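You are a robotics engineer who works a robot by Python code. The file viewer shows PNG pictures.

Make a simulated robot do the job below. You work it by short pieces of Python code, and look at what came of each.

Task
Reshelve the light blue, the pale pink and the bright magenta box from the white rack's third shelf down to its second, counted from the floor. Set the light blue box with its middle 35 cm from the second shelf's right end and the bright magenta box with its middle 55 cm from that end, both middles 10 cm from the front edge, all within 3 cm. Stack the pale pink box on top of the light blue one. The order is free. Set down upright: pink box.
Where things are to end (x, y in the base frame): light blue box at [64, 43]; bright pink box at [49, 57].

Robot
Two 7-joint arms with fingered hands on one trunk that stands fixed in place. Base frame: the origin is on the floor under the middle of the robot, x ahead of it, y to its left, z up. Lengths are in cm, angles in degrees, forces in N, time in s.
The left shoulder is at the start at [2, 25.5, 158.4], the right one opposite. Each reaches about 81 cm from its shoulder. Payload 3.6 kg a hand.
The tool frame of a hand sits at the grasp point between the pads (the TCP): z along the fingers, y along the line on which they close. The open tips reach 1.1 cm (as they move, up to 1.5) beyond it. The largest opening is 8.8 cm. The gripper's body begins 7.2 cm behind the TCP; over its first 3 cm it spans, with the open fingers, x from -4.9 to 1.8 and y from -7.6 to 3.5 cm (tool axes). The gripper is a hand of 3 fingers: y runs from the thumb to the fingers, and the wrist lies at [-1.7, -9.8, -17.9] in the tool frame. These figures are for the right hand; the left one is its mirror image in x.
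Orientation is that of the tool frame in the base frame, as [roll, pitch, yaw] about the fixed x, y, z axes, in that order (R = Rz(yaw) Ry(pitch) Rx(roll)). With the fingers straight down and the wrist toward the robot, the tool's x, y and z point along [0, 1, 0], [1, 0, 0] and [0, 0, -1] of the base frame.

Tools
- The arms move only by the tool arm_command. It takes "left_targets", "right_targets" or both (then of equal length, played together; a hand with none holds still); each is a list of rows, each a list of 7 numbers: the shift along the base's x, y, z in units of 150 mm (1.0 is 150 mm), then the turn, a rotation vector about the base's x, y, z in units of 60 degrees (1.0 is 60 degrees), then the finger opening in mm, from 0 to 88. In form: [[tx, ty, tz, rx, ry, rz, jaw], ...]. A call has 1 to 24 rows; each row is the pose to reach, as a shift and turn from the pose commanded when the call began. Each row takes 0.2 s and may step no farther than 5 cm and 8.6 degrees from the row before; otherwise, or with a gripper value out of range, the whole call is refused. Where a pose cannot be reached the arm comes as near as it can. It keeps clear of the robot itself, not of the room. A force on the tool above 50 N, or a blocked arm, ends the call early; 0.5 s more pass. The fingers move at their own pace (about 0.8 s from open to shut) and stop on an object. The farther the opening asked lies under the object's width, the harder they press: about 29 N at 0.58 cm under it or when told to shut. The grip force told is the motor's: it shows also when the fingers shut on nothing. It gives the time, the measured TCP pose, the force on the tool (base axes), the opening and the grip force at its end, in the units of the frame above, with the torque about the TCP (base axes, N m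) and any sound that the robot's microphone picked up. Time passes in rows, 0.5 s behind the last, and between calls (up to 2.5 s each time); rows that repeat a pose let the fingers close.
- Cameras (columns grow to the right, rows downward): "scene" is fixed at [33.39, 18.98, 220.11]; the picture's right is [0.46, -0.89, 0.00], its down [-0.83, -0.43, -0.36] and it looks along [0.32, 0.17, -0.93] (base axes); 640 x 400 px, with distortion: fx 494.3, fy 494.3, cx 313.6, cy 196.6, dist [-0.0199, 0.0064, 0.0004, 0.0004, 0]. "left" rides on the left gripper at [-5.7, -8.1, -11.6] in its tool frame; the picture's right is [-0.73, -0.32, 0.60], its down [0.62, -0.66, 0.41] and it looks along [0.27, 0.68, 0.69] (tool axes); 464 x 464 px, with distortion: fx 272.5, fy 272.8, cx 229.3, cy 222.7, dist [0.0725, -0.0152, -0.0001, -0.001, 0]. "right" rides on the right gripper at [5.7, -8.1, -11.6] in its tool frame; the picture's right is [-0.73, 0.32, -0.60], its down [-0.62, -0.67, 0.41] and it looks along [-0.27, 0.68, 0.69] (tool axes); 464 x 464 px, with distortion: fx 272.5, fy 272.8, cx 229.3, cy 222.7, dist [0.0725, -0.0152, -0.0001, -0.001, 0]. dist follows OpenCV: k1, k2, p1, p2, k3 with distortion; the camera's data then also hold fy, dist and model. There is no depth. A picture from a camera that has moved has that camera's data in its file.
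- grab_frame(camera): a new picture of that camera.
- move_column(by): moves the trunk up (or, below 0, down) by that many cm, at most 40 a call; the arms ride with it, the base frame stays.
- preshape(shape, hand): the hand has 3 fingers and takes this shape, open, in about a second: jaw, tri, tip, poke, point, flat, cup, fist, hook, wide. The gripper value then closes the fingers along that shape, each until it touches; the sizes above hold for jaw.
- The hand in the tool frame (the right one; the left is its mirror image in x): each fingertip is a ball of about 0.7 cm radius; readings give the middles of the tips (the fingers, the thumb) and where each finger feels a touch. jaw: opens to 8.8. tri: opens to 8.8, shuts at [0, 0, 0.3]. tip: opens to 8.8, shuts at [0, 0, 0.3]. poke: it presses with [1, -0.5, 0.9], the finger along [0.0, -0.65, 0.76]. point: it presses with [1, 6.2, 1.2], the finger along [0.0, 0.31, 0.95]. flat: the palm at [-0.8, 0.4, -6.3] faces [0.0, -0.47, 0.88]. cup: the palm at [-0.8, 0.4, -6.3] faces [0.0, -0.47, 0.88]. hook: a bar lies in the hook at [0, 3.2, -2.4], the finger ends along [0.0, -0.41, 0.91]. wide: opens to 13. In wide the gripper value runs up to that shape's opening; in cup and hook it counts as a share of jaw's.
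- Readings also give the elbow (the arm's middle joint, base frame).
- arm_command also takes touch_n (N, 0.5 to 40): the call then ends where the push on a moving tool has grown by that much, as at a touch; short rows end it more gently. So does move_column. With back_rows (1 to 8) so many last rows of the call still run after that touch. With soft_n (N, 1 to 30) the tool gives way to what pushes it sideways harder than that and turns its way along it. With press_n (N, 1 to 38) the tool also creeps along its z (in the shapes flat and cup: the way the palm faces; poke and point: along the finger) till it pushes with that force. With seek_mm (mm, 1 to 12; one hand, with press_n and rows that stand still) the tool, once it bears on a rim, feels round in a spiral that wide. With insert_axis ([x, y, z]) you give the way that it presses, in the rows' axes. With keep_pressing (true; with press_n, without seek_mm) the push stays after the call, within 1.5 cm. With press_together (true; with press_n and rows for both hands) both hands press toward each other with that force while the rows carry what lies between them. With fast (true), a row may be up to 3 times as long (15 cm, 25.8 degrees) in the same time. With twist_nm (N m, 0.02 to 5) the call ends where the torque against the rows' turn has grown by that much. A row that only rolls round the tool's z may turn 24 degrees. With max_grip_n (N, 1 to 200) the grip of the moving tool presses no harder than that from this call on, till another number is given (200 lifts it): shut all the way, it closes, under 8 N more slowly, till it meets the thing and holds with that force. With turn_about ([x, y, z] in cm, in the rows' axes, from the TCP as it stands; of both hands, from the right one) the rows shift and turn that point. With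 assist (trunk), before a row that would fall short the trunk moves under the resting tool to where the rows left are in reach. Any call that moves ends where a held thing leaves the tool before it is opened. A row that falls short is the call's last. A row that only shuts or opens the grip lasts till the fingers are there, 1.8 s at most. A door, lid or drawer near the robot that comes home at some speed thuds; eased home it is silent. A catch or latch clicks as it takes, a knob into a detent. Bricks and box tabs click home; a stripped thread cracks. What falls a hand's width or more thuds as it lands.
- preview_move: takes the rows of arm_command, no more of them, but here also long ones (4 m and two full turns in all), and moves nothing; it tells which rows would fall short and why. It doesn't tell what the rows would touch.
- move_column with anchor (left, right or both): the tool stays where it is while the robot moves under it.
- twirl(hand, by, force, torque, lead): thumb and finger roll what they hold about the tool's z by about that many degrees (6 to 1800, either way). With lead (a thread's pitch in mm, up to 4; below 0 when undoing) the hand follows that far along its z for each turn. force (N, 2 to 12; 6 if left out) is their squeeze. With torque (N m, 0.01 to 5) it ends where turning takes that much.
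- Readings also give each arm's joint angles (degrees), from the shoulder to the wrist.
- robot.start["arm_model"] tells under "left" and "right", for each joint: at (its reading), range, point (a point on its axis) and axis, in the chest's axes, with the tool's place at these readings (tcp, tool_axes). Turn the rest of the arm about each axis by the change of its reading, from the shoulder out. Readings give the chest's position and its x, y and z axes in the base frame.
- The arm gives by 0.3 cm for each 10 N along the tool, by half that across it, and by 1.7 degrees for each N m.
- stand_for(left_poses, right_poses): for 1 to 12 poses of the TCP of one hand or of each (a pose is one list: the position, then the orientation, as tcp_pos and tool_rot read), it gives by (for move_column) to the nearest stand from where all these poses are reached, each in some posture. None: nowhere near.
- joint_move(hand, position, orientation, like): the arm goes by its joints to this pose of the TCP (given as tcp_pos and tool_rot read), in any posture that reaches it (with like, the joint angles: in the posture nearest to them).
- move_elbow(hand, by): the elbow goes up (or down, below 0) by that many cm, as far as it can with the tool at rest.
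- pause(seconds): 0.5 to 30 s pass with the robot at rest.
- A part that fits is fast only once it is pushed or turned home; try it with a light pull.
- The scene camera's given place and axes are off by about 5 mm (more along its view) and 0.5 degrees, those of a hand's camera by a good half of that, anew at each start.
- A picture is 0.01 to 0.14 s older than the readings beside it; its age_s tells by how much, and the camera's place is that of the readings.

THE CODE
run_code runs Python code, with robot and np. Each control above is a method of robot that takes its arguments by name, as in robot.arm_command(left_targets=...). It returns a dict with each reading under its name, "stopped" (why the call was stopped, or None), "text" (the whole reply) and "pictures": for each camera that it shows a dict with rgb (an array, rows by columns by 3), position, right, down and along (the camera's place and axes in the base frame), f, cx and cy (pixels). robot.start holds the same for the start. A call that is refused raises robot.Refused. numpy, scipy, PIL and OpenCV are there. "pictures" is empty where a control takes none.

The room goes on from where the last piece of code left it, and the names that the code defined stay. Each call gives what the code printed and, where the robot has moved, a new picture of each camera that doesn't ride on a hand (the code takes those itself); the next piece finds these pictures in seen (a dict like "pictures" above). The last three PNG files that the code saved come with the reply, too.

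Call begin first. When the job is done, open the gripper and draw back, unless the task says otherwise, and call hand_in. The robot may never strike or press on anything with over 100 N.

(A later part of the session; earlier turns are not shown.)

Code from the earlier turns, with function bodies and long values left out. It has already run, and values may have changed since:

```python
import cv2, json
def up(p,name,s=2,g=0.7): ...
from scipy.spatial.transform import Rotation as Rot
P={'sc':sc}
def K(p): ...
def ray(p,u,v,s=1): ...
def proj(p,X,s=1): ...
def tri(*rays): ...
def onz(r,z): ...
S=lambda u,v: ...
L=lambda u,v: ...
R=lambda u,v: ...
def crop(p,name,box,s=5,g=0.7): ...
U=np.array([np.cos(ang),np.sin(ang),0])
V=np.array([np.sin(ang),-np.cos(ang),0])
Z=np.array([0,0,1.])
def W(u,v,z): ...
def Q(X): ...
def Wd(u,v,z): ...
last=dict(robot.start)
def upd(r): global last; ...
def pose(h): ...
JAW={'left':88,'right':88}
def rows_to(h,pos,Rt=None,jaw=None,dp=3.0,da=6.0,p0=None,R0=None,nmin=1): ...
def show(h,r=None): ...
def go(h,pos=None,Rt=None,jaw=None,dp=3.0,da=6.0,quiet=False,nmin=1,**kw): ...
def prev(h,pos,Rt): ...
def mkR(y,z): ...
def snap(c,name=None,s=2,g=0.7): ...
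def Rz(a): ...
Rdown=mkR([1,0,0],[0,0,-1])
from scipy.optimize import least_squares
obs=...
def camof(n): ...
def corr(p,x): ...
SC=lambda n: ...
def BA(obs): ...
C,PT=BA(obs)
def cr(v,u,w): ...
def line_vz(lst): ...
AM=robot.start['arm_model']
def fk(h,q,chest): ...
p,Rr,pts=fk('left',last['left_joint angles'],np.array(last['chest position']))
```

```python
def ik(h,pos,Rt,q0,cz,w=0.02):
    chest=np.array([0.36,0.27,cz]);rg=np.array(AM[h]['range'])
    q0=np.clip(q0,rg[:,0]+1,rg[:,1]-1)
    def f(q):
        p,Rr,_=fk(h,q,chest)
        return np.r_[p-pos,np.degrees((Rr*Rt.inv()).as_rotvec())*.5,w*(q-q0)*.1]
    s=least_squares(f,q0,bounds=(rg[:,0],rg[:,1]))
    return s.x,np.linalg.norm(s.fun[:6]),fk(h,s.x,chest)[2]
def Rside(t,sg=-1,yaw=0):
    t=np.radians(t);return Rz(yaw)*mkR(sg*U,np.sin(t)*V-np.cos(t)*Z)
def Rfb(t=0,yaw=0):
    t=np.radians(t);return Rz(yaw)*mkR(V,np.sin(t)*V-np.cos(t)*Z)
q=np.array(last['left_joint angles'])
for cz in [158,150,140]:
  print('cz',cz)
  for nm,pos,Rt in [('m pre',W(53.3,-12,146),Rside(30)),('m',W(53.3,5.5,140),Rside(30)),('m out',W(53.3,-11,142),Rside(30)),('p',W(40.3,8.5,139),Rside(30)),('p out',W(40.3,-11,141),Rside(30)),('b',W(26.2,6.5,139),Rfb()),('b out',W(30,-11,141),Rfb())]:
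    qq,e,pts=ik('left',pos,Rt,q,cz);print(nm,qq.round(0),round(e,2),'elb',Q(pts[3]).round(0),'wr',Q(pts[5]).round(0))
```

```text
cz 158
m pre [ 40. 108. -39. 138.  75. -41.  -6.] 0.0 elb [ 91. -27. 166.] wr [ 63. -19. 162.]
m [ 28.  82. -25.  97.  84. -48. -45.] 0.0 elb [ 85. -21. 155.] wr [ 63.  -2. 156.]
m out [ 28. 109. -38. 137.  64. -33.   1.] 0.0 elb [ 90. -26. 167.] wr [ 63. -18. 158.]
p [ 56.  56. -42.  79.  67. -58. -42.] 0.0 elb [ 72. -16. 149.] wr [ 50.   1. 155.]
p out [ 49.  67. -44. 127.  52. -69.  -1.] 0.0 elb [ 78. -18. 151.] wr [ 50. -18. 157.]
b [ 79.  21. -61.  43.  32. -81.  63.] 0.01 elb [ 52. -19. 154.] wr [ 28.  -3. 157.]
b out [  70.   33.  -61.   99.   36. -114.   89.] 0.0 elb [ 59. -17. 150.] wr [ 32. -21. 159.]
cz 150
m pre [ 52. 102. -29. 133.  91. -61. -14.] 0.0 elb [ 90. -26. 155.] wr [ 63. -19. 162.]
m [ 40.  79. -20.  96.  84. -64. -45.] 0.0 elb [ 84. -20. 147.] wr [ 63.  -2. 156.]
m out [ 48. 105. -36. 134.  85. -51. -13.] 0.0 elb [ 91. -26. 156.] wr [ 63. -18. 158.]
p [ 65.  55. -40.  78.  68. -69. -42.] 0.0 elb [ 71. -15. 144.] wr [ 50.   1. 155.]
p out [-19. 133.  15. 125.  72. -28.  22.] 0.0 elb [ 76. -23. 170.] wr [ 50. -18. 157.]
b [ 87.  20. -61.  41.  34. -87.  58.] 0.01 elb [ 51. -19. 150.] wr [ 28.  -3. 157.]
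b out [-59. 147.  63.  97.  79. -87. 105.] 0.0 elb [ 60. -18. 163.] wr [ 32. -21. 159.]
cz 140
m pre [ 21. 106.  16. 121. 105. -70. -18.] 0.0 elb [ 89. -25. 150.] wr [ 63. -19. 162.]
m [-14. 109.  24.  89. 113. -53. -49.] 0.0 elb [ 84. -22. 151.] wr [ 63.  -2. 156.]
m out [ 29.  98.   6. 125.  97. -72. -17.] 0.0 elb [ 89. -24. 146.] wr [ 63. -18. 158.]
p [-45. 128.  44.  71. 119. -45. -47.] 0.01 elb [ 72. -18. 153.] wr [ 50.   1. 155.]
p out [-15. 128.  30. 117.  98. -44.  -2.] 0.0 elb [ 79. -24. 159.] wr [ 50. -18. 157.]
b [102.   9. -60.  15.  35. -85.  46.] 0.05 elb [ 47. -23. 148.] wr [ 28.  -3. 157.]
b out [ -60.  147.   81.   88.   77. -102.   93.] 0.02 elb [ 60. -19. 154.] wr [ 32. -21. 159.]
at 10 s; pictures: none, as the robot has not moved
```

```python
go('left',W(53.3,-14,148),Rside(30))
r=upd(robot.preshape(shape='wide',hand='left'));show('left',r);print(last['left_fingertips'])
JAW['left']=130
snap('left','l2')
go('right',W(20,-24,148),Rz(75)*Rot.from_euler('y',-20,degrees=True)*Rdown)
snap('right','r4')
```

```text
left t 11.0 uvz [ 61.22 -13.96 156.44] rot [170.5, -1.3, 132.7] F [0.2, -0.2, 0.3] T [0.04, -0.03, 0.0] w 8.77 gf 0.1
   J [47.9, 108.2, -15.0, 144.3, 78.2, -96.8, 82.6] elbow [ 91.59 -28.17 166.89] chest z 158.33 stopped None
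   >> left hand out of reach, approached as far as the arm can: row 1 (row 1: joint 4 at its end (1 is at the shoulder); short by 0.4 cm and 3.0 degrees)
   >> left joints allow a turn about the tool's z of: [150.0, -100.0]
   err [7.92 0.04 8.44] 89.0
left t 11.9 uvz [ 61.21 -13.95 156.42] rot [170.6, -1.3, 132.7] F [-0.5, -0.1, -0.7] T [0.03, -0.03, -0.01] w 12.9 gf 0.0
   J [47.8, 108.2, -15.0, 144.3, 78.2, -96.7, 82.6] elbow [ 91.59 -28.17 166.89] chest z 158.33 stopped None
[[-1.01, 7.15, -1.0], [1.01, 7.19, -1.06], [0.16, -7.1, -1.19]]
right t 14.2 uvz [ 20.05 -24.05 148.12] rot [159.9, -0.1, 165.1] F [0.1, 0.1, -0.9] T [0.03, 0.01, 0.04] w 8.77 gf 0.0
   J [82.2, 15.0, -72.3, 79.7, 94.0, -48.3, -16.9] elbow [  5.55 -64.34 154.91] chest z 158.33 stopped None
   >> right joints allow a turn about the tool's z of: [160.0, -60.0]
   err [ 0.05 -0.05  0.12] 0.2
at 14 s; pictures: scene, l2.png, r4.png
```

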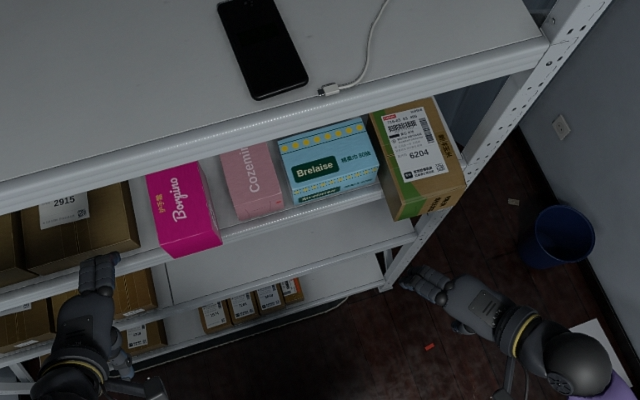

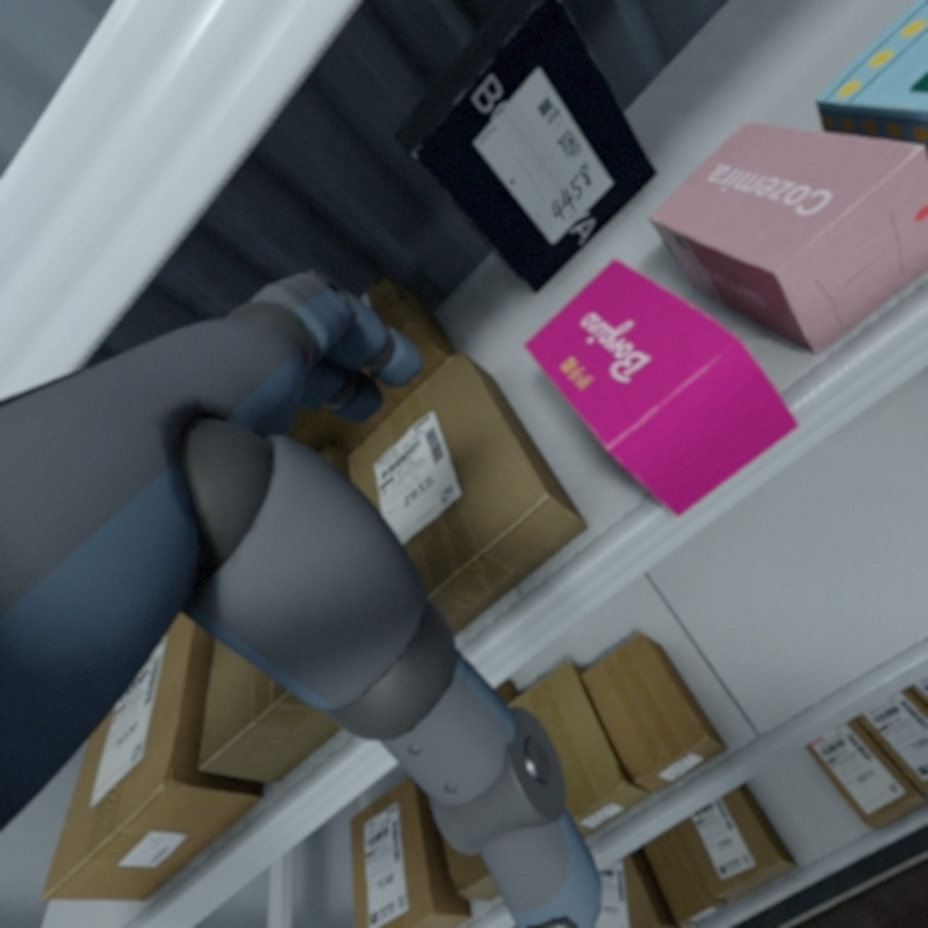

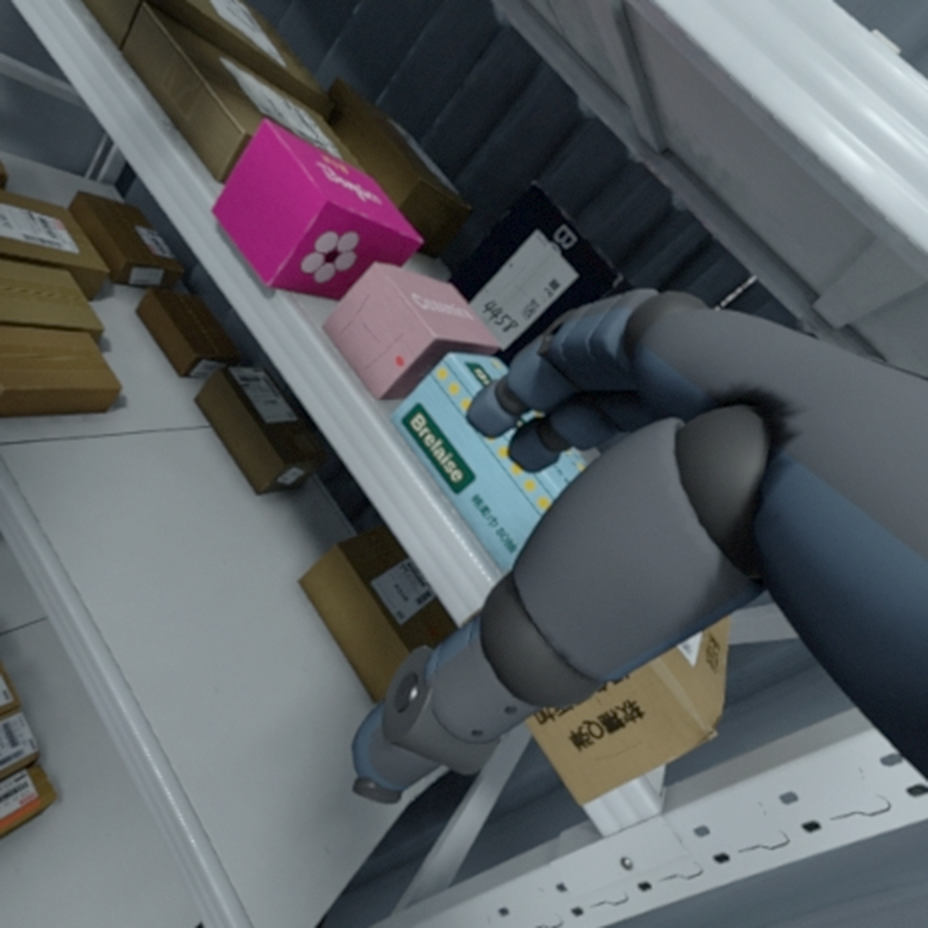

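```python
prev('left',W(52,-13,158),Rz(10)*Rdown)
```

```text
every row is in reach
left fingertips at the last pose, as now bent (base frame): [[43.2, 38.5, 159.1], [42.8, 40.5, 159.1], [28.9, 36.9, 159.3]]
at 14 s; pictures: scene
```

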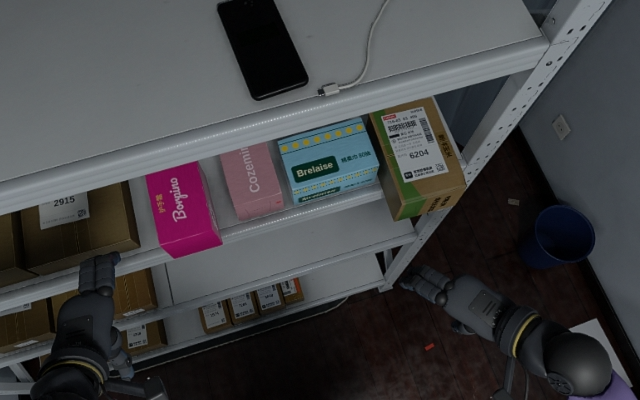

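```python
go('left',W(52,-13,158),Rz(10)*Rdown)
r=prev('left',W(53.3,-11,149),Rside(30))
if 'every row' in r['text']:
    go('left',W(53.3,-11,149),Rside(30))
snap('left','l2');snap('right','r4')
```

```text
left t 15.9 uvz [ 51.88 -13.14 157.92] rot [179.8, -0.2, 99.5] F [0.9, -0.7, 0.2] T [-0.04, 0.0, 0.01] w 12.91 gf 0.0
   J [10.5, 108.8, 17.3, 127.5, 93.0, -75.9, 52.2] elbow [ 87.25 -24.94 169.63] chest z 158.29 stopped None
   >> left joints allow a turn about the tool's z of: [200.0, -130.0]
   err [-0.12 -0.14 -0.08] 0.6
every row is in reach
left fingertips at the last pose, as now bent (base frame): [[40.6, 34.7, 149.6], [41.8, 36.0, 150.6], [30.8, 45.2, 150.1]]
left t 18.6 uvz [ 53.35 -10.99 148.98] rot [179.9, -29.9, 45.5] F [-0.4, 0.4, -0.4] T [-0.01, 0.02, -0.01] w 12.91 gf 0.0
   J [4.5, 64.8, 28.3, 135.2, 72.6, -88.5, -21.3] elbow [ 84.56 -23.08 146.79] chest z 158.36 stopped None
   >> left joints allow a turn about the tool's z of: [200.0, -20.0]
   err [ 0.05  0.01 -0.02] 0.2
at 19 s; pictures: scene, l2.png, r4.png
```

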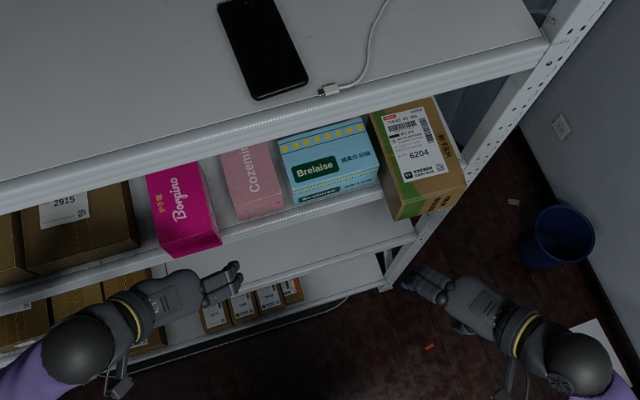

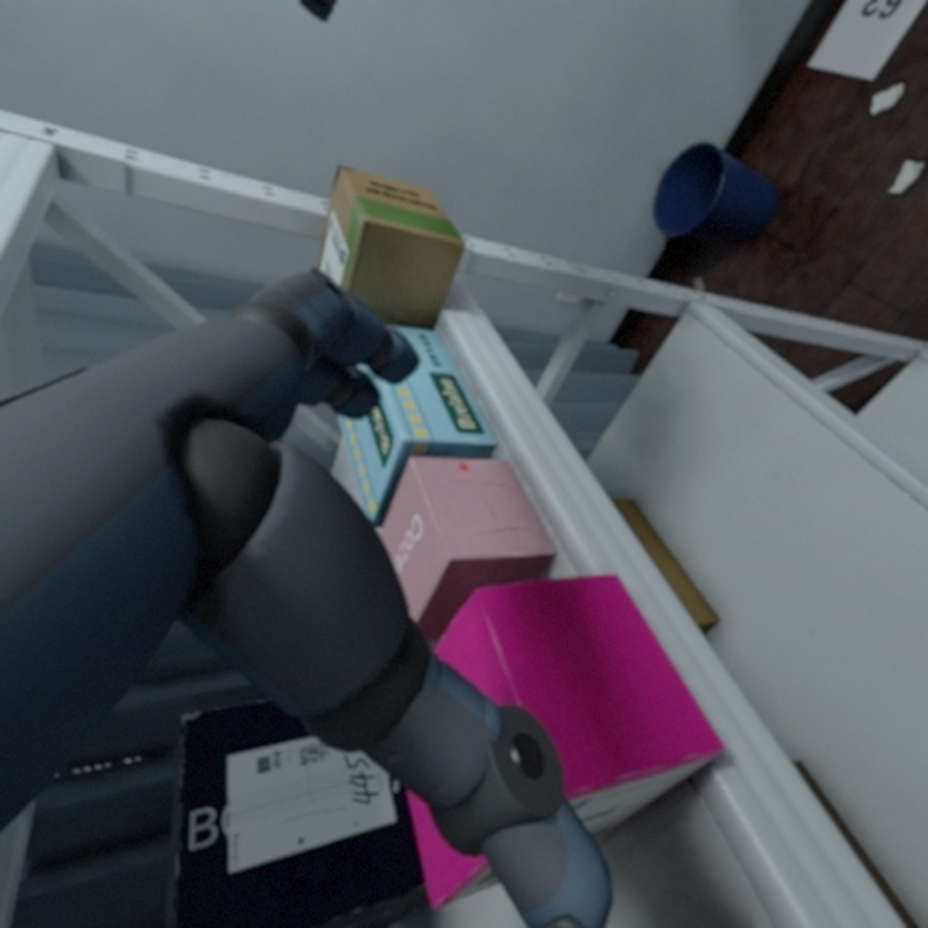

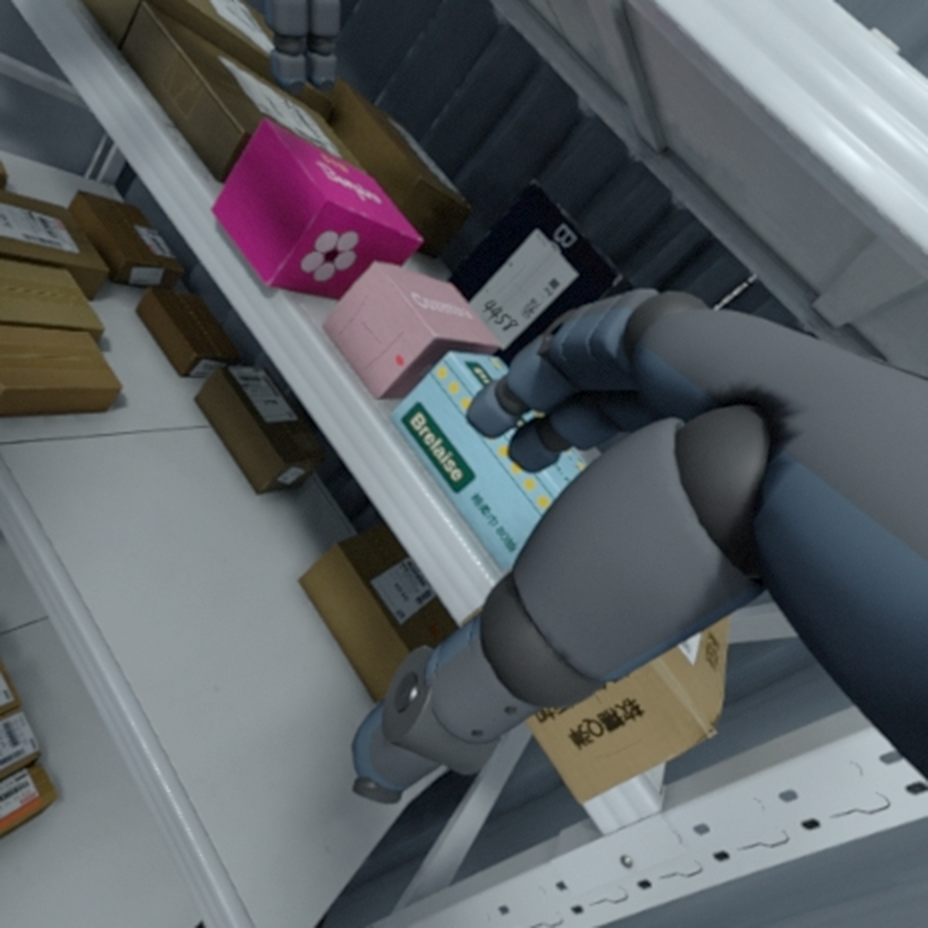

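```python
for n,uv in dict(mTFR=(476,590),mBFR=(616,575),mBFL=(724,751),pTFL=(451,560),pBFL=(556,554),pBFR=(507,462),pTFR=(411,457),bBFL=(495,445),s2FR=(691,303)).items(): obs[n]['l2']=uv
obs['mTBL']=dict(l1=(537,334),l2=(432,910))
del obs['mTFR']['sc']
C,PT=BA(obs)
go('left',W(53.3,-6,143),Rside(25),jaw=116)
snap('left','l3');snap('right','r5')
```

```text
{'s': array([ 0.37,  0.33, -1.08, -0.5 , -0.11,  0.2 ]), 'l': array([-0.03, -0.07, -0.2 , -0.39, -0.17, -0.13]), 'r': array([-0.41,  0.09, -0.09,  0.01, -0.28,  0.27])}
mTFL [ 57.81  -1.39 143.02] {'l1': 0.8, 'r2': 1.4}
mTFR [ 48.94  -1.37 142.9 ] {'l1': 1.4, 'r1': 1.3, 'l0': 2.2, 'l2': 3.5}
mBFL [ 57.71  -1.56 134.1 ] {'l1': 0.9, 'r1': 0.7, 'r2': 0.4, 'l0': 1.4, 'sc': 1.3, 'l2': 1.3}
mBFR [ 48.81  -1.6  134.19] {'l1': 0.5, 'r1': 1.2, 'r2': 0.3, 'l0': 0.5, 'sc': 1.0, 'l2': 1.7}
mTBR [ 48.8   12.45 143.17] {'l1': 0.5, 'r1': 0.3, 'r2': 1.2}
pTFL [ 44.55   1.93 141.67] {'l1': 3.7, 'r1': 0.7, 'r2': 0.5, 'l0': 6.4, 'sc': 2.7, 'l2': 0.6}
pTFR [ 36.07   1.7  141.87] {'r1': 0.4, 'r3': 1.6, 'l0': 2.0, 'sc': 1.6, 'l2': 1.5}
pBFL [ 44.6    1.86 134.21] {'l1': 1.0, 'r1': 0.8, 'r2': 0.1, 'l0': 0.9, 'sc': 0.8, 'l2': 0.9}
pBFR [ 36.13   1.79 134.2 ] {'r1': 0.7, 'r2': 0.3, 'r3': 0.2, 'l0': 2.0, 'sc': 1.8, 'l2': 0.4}
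pTBL [ 44.64  15.33 141.85] {'l1': 1.2, 'r1': 0.5, 'r2': 2.5}
pTBR [ 36.09  15.56 141.82] {'l1': 1.0, 'r1': 0.7, 'r3': 0.5}
bTFL [ 34.3    1.72 141.89] {'r1': 0.5, 'r2': 0.4, 'r3': 0.5, 'l0': 7.7, 'sc': 0.4}
bBFL [ 34.15   1.81 134.35] {'r1': 0.5, 'r2': 0.8, 'r3': 0.6, 'l0': 1.5, 'sc': 1.2, 'l2': 1.1}
bTFR [ 18.42   1.45 142.18] {'r3': 1.1, 'r0': 0.7, 'l0': 2.0, 'sc': 0.5}
bBFR [ 18.42   1.4  134.47] {'r3': 1.7, 'r0': 0.2, 'l0': 4.3, 'sc': 1.2}
bTBL [ 34.07  11.45 141.8 ] {'r3': 3.8, 'l1': 0.4, 'l0': 4.7, 'sc': 4.6}
bTBR [ 18.15  11.35 141.9 ] {'r3': 2.1, 'sc': 2.2, 'l0': 5.8}
gBFL [ 17.45  -6.84 134.12] {'sc': 0.7, 'l0': 1.4, 'r0': 0.9, 'r3': 1.5, 'r2': 0.5, 'r1': 0.9}
gTBL [ 16.87  11.3  143.31] {'l0': 1.0, 'r0': 0.5, 'r3': 0.3}
seam2 [70.59  1.57 84.95] {'sc': 0.9, 'r1': 0.5, 'r2': 1.0, 'l1': 1.3}
s2FR [ 0.87  0.59 85.97] {'sc': 0.2, 'l0': 1.8, 'r0': 1.6, 'r3': 0.3, 'l2': 6.1}
c2a [74.84  1.97 85.43] {'r1': 2.8, 'r2': 0.7, 'l1': 0.9}
c2b [13.53 30.4  85.27] {'r1': 0.6, 'r2': 0.8, 'r3': 0.6, 'r0': 0.8}
c2c [37.   31.38 84.29] {'r1': 0.1, 'r2': 0.4, 'r3': 0.3}
c2d [53.82 32.79 86.05] {'r1': 0.0, 'r2': 0.0}
blackBR [ 36.85  32.88 134.18] {'r1': 1.0, 'r3': 1.1, 'l1': 0.5}
blackBL [ 53.64  32.81 134.27] {'r1': 0.7, 'l1': 0.6}
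kBFR [ 63.43   3.1  133.29] {'l1': 0.2, 'sc': 0.2}
mTBL [ 57.76  12.84 143.13] {'l1': 1.0, 'l2': 0.4}
left t 19.7 uvz [ 53.22  -5.99 143.04] rot [-180.0, -25.0, 45.5] F [-0.2, 0.1, 0.1] T [0.02, 0.02, -0.03] w 11.8 gf 0.0
   J [1.4, 60.8, 23.0, 123.0, 69.8, -81.4, -31.6] elbow [ 84.57 -24.14 144.37] chest z 158.36 stopped None
   >> left joints allow a turn about the tool's z of: [180.0, -300.0]
   err [-0.08  0.01  0.04] 0.2
at 20 s; pictures: scene, l3.png, r5.png
```

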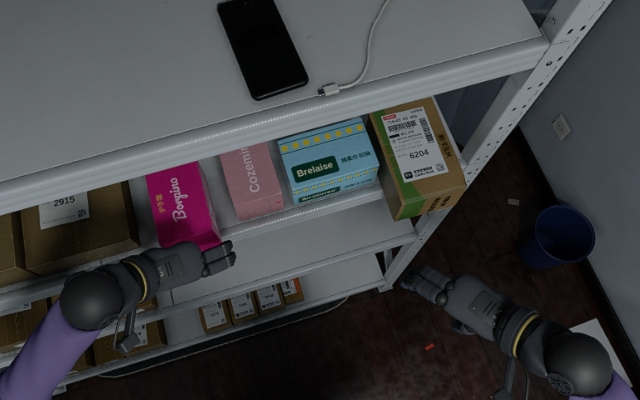

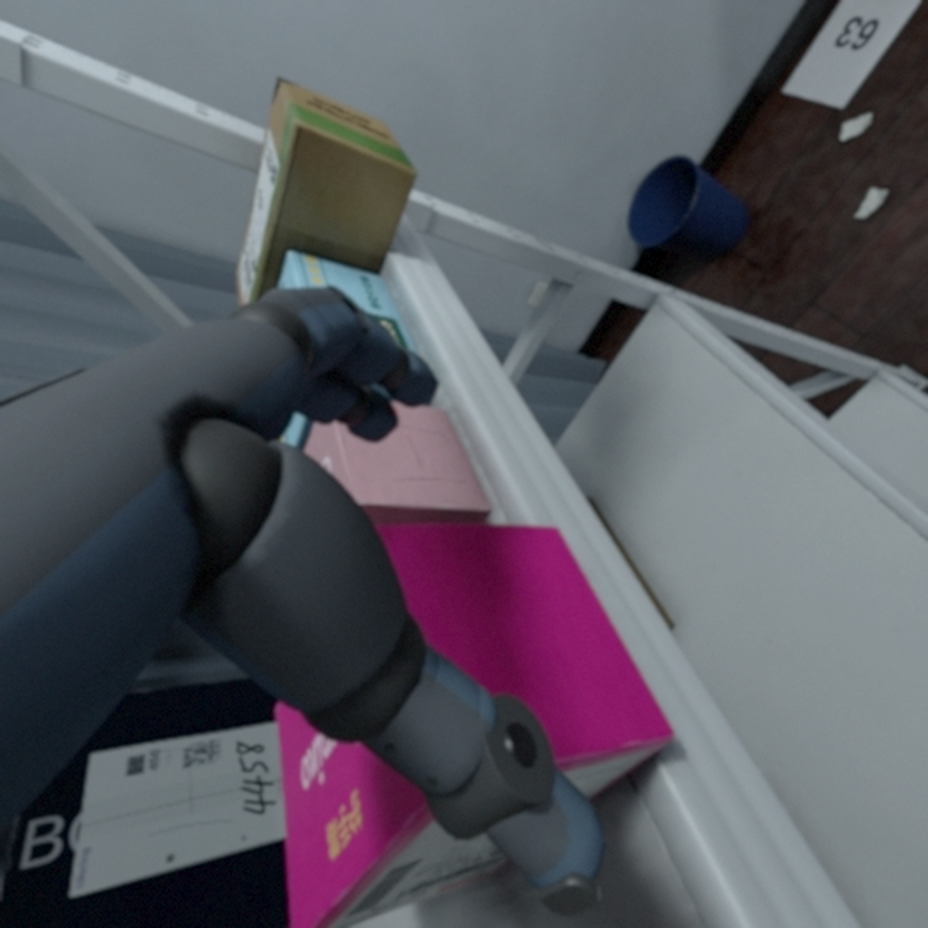

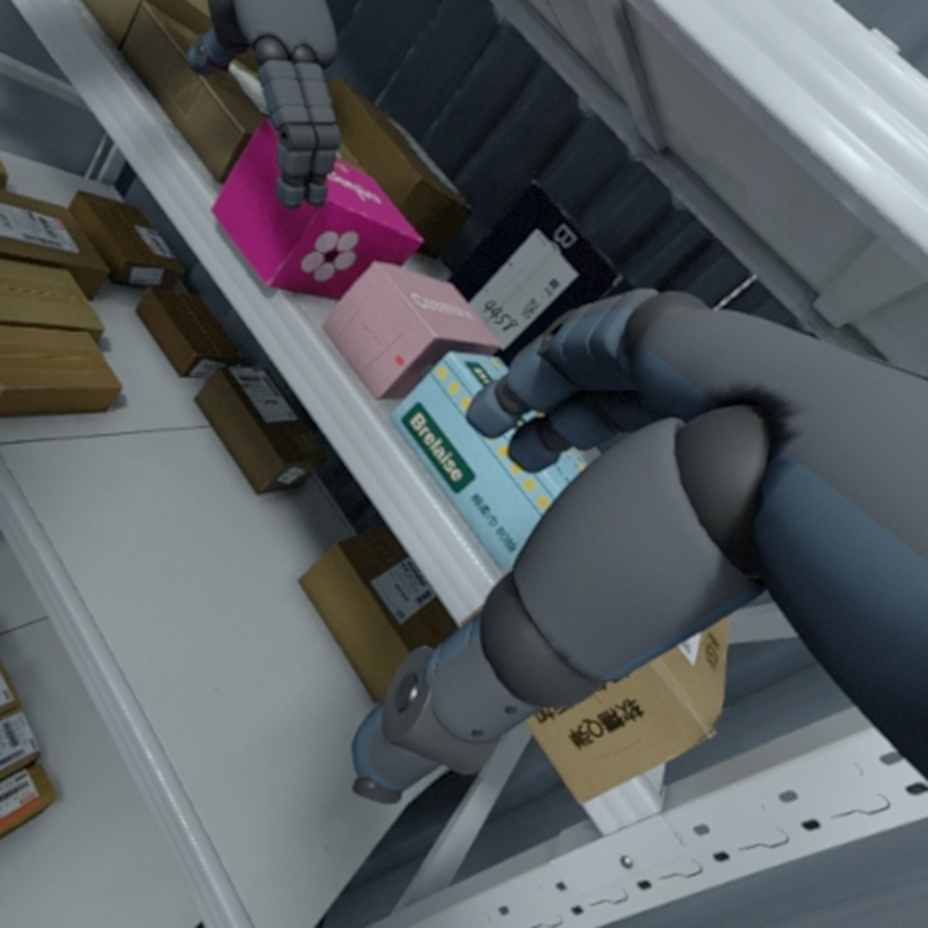

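```python
r=go('left',W(53.3,1,142.3),Rside(25),touch_n=3,dp=1.5)
if not r['stopped']:
    r=go('left',W(53.3,5.4,140.6),Rside(25),touch_n=3,dp=1.5)
print(last['left_fingertips'])
snap('left','l3');snap('right','r5')
```

```text
left t 22.9 uvz [ 53.41   1.06 142.31] rot [-180.0, -24.7, 45.7] F [-0.4, 0.5, 0.2] T [-0.03, -0.04, -0.02] w 11.54 gf 0.1
   J [12.2, 63.8, 12.1, 106.2, 72.6, -76.2, -41.7] elbow [ 83.02 -21.8  145.94] chest z 158.36 stopped None
   >> left joints allow a turn about the tool's z of: [160.0, -290.0]
   err [0.11 0.06 0.01] 0.5
left t 25.1 uvz [ 53.38   5.29 140.61] rot [179.8, -25.1, 45.2] F [-1.5, 0.5, 1.4] T [-0.01, 0.03, 0.02] w 11.54 gf 0.1
   J [20.3, 62.3, 4.6, 94.9, 72.8, -73.7, -50.1] elbow [ 80.64 -20.95 145.93] chest z 158.36 stopped None
   >> left_touch: [-, -, [0.1, -4.11, -2.87]]
   >> left joints allow a turn about the tool's z of: [150.0, -280.0]
   err [ 0.08 -0.11  0.01] 0.3
[[-0.97, 6.52, -0.43], [1.03, 6.52, -0.44], [-0.04, -6.57, -0.74]]
at 25 s; pictures: scene, l3.png, r5.png
```

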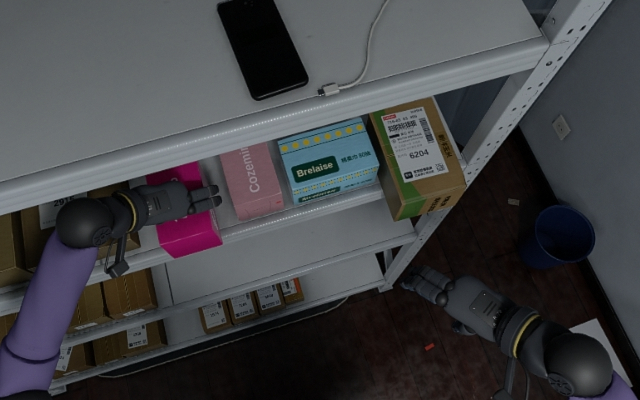

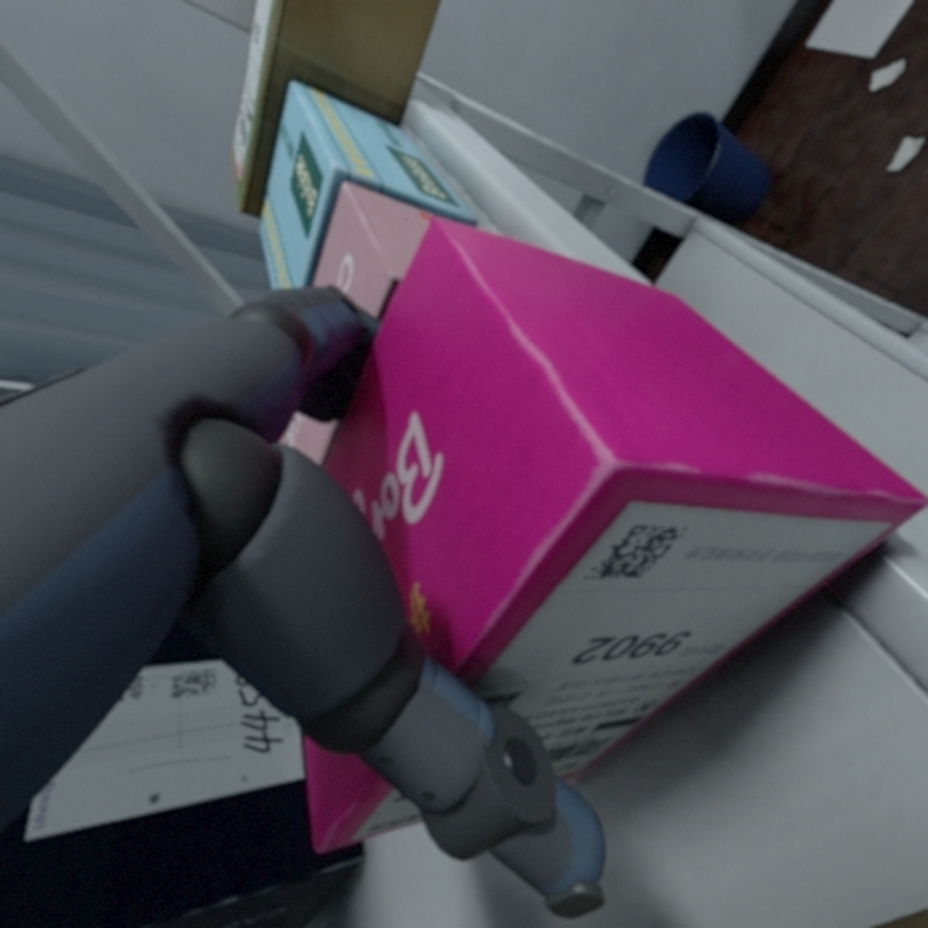

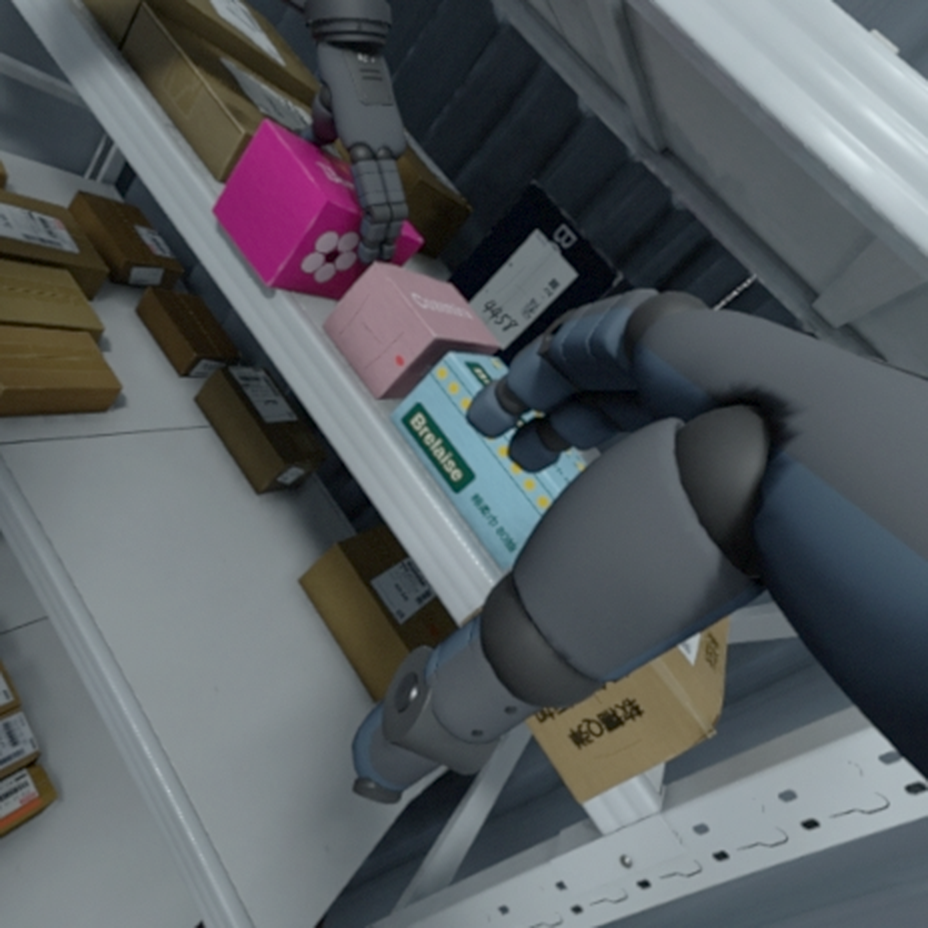

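```python
def toolpt(v,u,w,x=0,h='left'):
    p,Rc=pose(h);o,d=cr(v,u,w);o=Rc.inv().apply(o-p);d=Rc.inv().apply(d);return o+d*(x-o[0])/d[0]
for uv in [(560,850),(492,778),(420,740),(362,680),(290,570),(215,490)]: print(uv,toolpt('l3',*uv))
p,Rc=pose('left')
print(proj(corr(P['l3'],C['l']),p+Rc.apply(np.array(last['left_fingertips'])),2))
for n,uv in dict(mTFR=(436,217),mTFL=(610,462),mBFR=(674,295),mTBL=(315,853)).items():
    print(n,proj(corr(P['l3'],C['l']),PT[n],2),uv, Rc.inv().apply(PT[n]-p))
```

```text
(560, 850) [-0.   -6.87 -0.89]
(492, 778) [ 0.   -5.72 -2.33]
(420, 740) [ 0.   -5.15 -4.08]
(362, 680) [ 0.   -4.27 -5.16]
(290, 570) [ 0.   -2.49 -6.37]
(215, 490) [ 0.   -1.28 -7.73]
[[418.54 385.12]
 [378.76 421.04]
 [558.11 828.54]]
mTFR [[440.85 239.23]] (436, 217) [-5.05  4.47 -4.88]
mTFL [[622.14 503.7 ]] (610, 462) [-5.03 -4.4  -5.03]
mBFR [[676.08 309.71]] (674, 295) [-8.96  4.57  2.91]
mTBL [[321.33 864.53]] (315, 853) [ 7.89 -4.4   0.9 ]
at 25 s; pictures: none, as the robot has not moved
```

```python
go('left',W(53.3,5.5,141.1),Rside(25))
def grip(h,j,**kw):
    JAW[h]=j
    r=upd(robot.arm_command(**{h+'_targets':[[0,0,0,0,0,0,j]]*4},**kw));show(h,r);print(last[h+'_fingertips']);return r
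grip('left',100)
grip('left',60,max_grip_n=15)
snap('left','l3');snap('right','r5')
```

```text
left t 25.7 uvz [ 53.13   5.45 141.1 ] rot [179.8, -25.1, 45.2] F [0.6, 0.5, -0.2] T [0.02, 0.0, -0.01] w 11.51 gf 0.0
   J [22.1, 62.3, 3.7, 94.0, 72.9, -74.2, -50.3] elbow [ 80.71 -20.7  146.51] chest z 158.43 stopped None
   >> left_touch: [-, -, [-0.09, -4.2, -2.47]]
   >> left joints allow a turn about the tool's z of: [150.0, -280.0]
   err [-0.17 -0.05  0.  ] 0.3
left t 27.4 uvz [ 53.33   5.5  141.39] rot [-179.6, -25.1, 44.8] F [2.2, 1.0, 2.4] T [0.09, 0.19, -0.06] w 10.08 gf 4.5
   J [22.6, 62.5, 3.3, 93.9, 73.0, -74.7, -50.3] elbow [ 80.79 -20.28 146.22] chest z 158.44 stopped None
   >> left_mean force: [0.75, 0.73, 1.96]
   >> left_touch: [[-1.06, 4.78, -1.89], [0.86, 4.74, -1.64], [-0.19, -4.28, -2.22]]
   >> right_mean force: [-0.16, -0.26, 0.11]
   >> left joints allow a turn about the tool's z of: [150.0, -280.0]
[[-0.91, 5.56, -0.04], [1.07, 5.44, -0.04], [0.16, -5.49, -0.17]]
left t 28.4 uvz [ 53.34   5.44 141.41] rot [-179.9, -25.0, 44.9] F [0.2, 0.7, 3.6] T [-0.05, 0.07, -0.08] w 9.84 gf 15.0
   J [22.7, 62.4, 3.3, 93.8, 73.1, -74.7, -50.4] elbow [ 80.79 -20.28 146.22] chest z 158.26 stopped None
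   >> left_mean force: [0.83, 0.32, 2.75]
   >> left_touch: [[-1.01, 4.94, -1.97], [0.85, 4.82, -1.51], [-0.25, -4.31, -2.29]]
   >> right_mean force: [-0.08, 0.42, 0.04]
   >> left joints allow a turn about the tool's z of: [150.0, -280.0]
[[-0.97, 5.44, 0.13], [1.0, 5.61, 0.05], [0.04, -5.22, -0.04]]
at 28 s; pictures: scene, l3.png, r5.png
```

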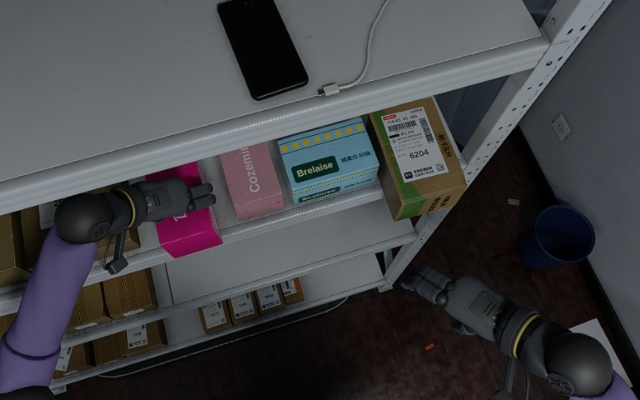

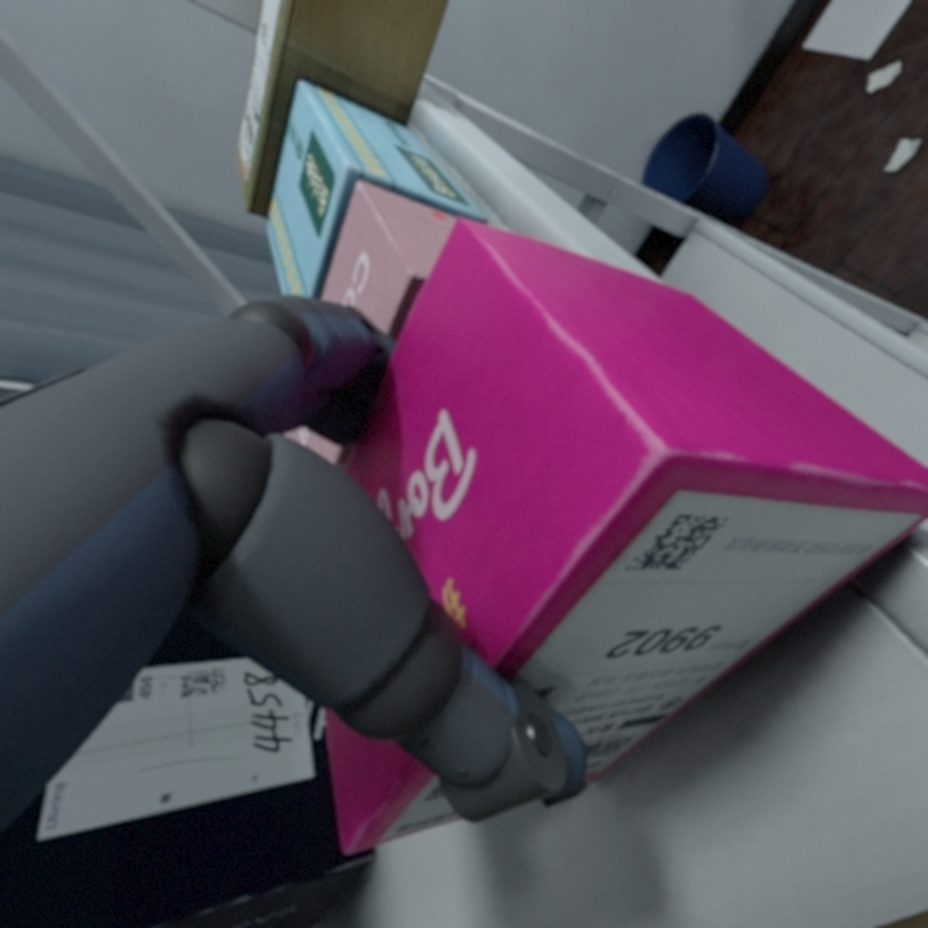

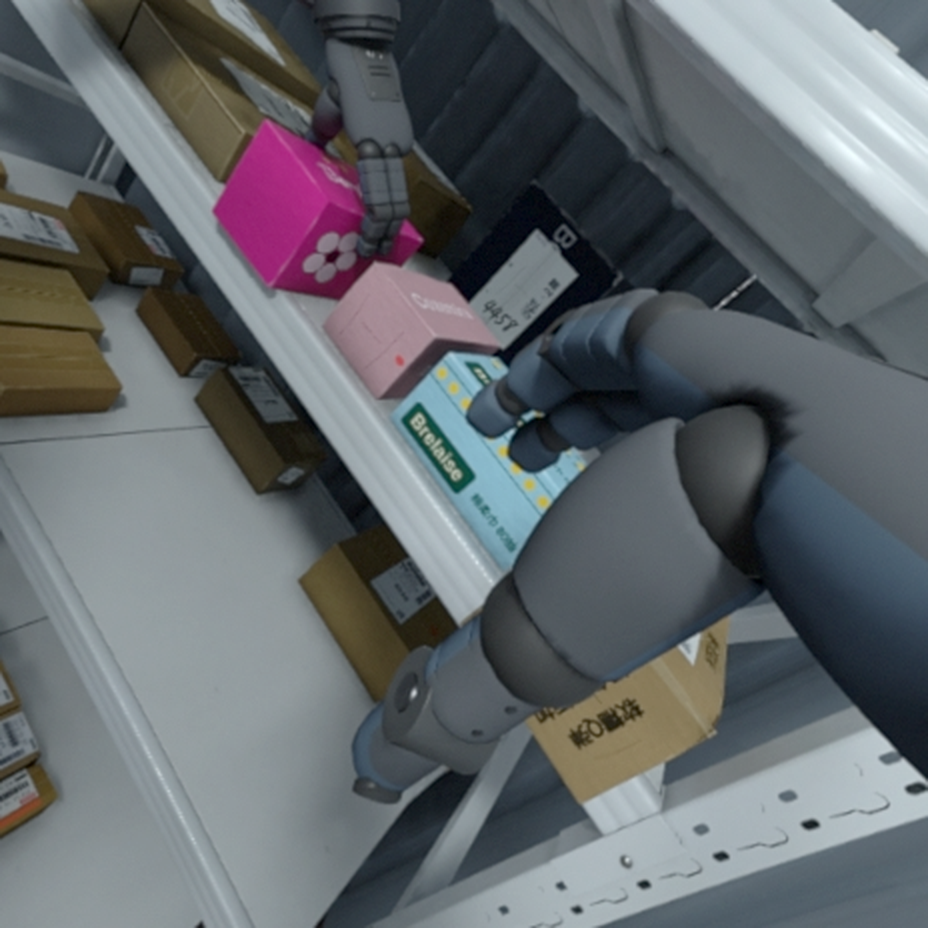

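```python
p,Rc=pose('left')
go('left',p+[0,0,1.3],Rside(25),dp=0.4)
r=upd(robot.pause(seconds=1.5));show('left',r)
snap('left','l4');snap('right','r6')
```

```text
left t 29.6 uvz [ 53.29   5.72 142.39] rot [-179.8, -25.2, 45.4] F [0.1, -0.4, -2.7] T [0.03, 0.03, -0.03] w 9.7 gf 15.0
   J [24.5, 63.0, 2.7, 93.9, 73.1, -75.8, -49.4] elbow [ 80.34 -20.37 146.9 ] chest z 158.46 stopped None
   >> left_touch: [[-1.02, 4.75, -1.87], [0.93, 4.79, -1.49], [-0.33, -4.33, -2.22]]
   >> left joints allow a turn about the tool's z of: [140.0, -280.0]
   err [-0.05  0.28 -0.32] 0.3
left t 31.1 uvz [ 53.29   5.71 142.41] rot [-179.9, -25.3, 45.4] F [-0.1, -0.5, -1.9] T [0.05, 0.01, 0.02] w 9.65 gf 15.0
   J [24.4, 63.0, 2.8, 93.9, 73.1, -75.8, -49.4] elbow [ 80.34 -20.37 146.9 ] chest z 158.46 stopped None
   >> left_mean force: [0.35, -0.22, -3.07]
   >> left_touch: [[-1.01, 4.76, -1.86], [0.93, 4.79, -1.5], [-0.15, -4.27, -2.07]]
   >> right_mean force: [0.06, -0.08, 0.06]
at 31 s; pictures: scene, l4.png, r6.png
```

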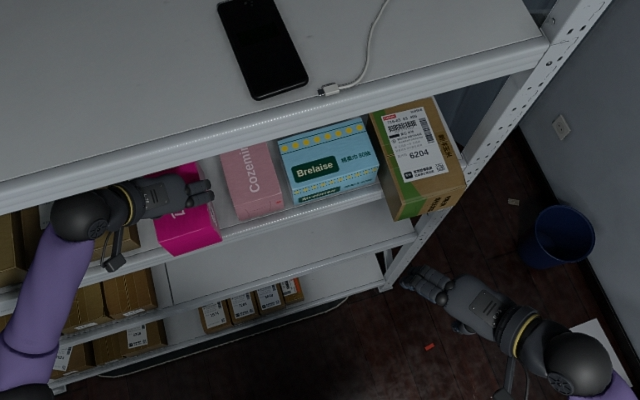

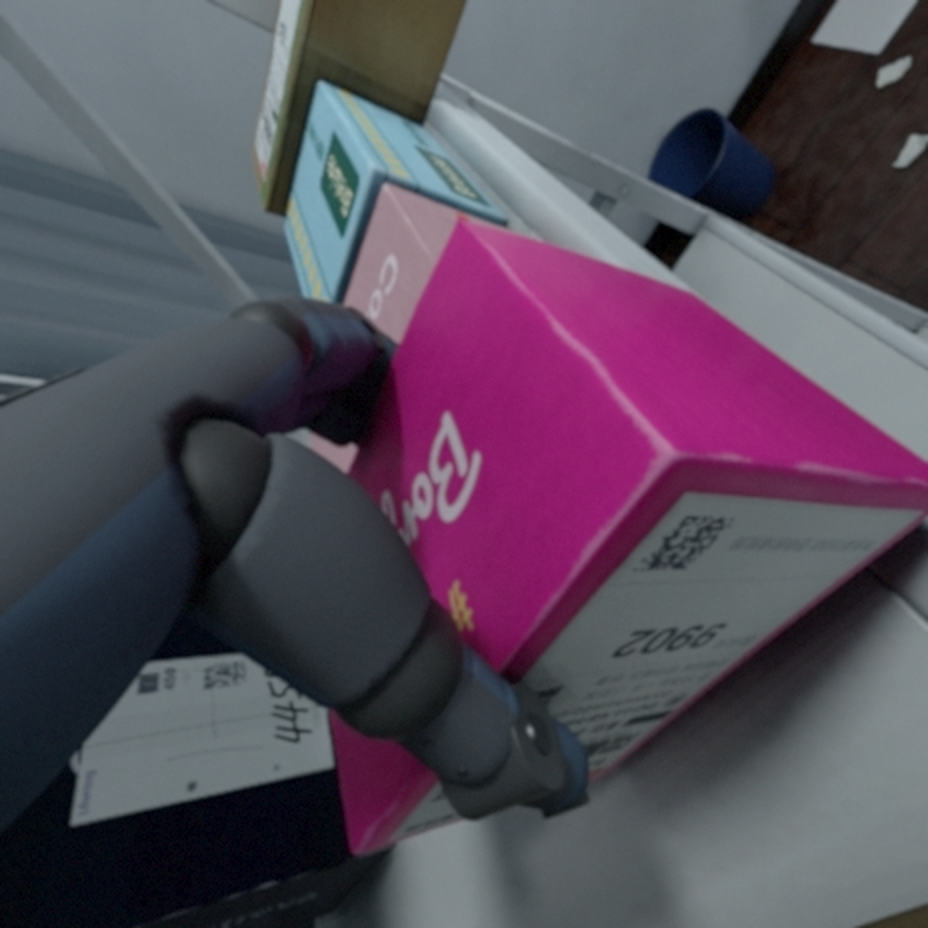

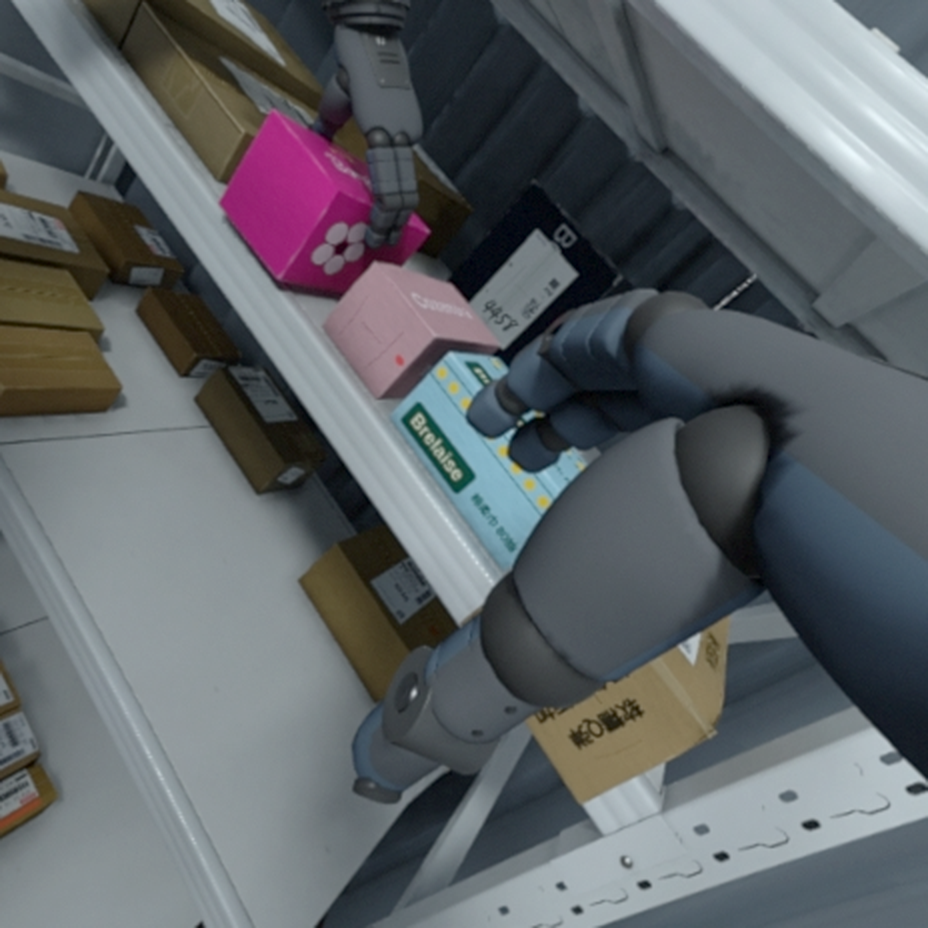

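```python
def flow(a,b,box):
    A=cv2.cvtColor(P[a]['rgb'],cv2.COLOR_RGB2GRAY).astype(np.float32);B=cv2.cvtColor(P[b]['rgb'],cv2.COLOR_RGB2GRAY).astype(np.float32)
    x0,y0,x1,y1=[int(t/2) for t in box];T=A[y0:y1,x0:x1]
    m=cv2.matchTemplate(B,T,cv2.TM_CCOEFF_NORMED);_,s,_,l=cv2.minMaxLoc(m);return (l[0]-x0,l[1]-y0),round(s,2)
grip('left',60,max_grip_n=20)
snap('left','l5')
r=upd(robot.pause(seconds=8));show('left',r)
snap('left','l6')
print(flow('l4','l5',(620,500,760,680)),flow('l5','l6',(620,500,760,680)),flow('l5','l6',(410,400,490,520)))
```

```text
left t 32.0 uvz [ 53.28   5.72 142.41] rot [-179.9, -25.3, 45.4] F [0.4, 0.2, -3.0] T [0.04, 0.0, -0.03] w 9.49 gf 20.1
   J [24.4, 63.0, 2.8, 93.9, 73.1, -75.7, -49.4] elbow [ 80.34 -20.37 146.9 ] chest z 158.46 stopped None
   >> left_mean force: [-0.2, 0.15, -3.36]
   >> left_touch: [[-0.94, 4.85, -1.82], [0.89, 4.77, -1.39], [-0.18, -4.29, -2.06]]
   >> right_mean force: [-0.11, -0.07, 0.09]
   >> left joints allow a turn about the tool's z of: [140.0, -280.0]
[[-1.0, 5.35, 0.23], [1.04, 5.45, 0.2], [0.13, -5.3, -0.04]]
left t 40.0 uvz [ 53.29   5.71 142.41] rot [-179.9, -25.3, 45.4] F [-0.1, -0.2, -3.5] T [0.0, 0.01, -0.01] w 8.45 gf 19.9
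   J [24.4, 63.0, 2.8, 93.9, 73.0, -75.8, -49.4] elbow [ 80.34 -20.37 146.9 ] chest z 158.46 stopped None
   >> left_mean force: [-0.06, 0.02, -2.99]
   >> left_touch: [[-1.0, 4.92, -2.02], [0.9, 4.89, -1.48], [-0.26, -4.27, -2.05]]
   >> right_mean force: [-0.01, 0.03, -0.03]
((0, 1), 0.99) ((-1, -4), 0.99) ((0, -2), 0.97)
at 40 s; pictures: scene, l5.png, l6.png
```

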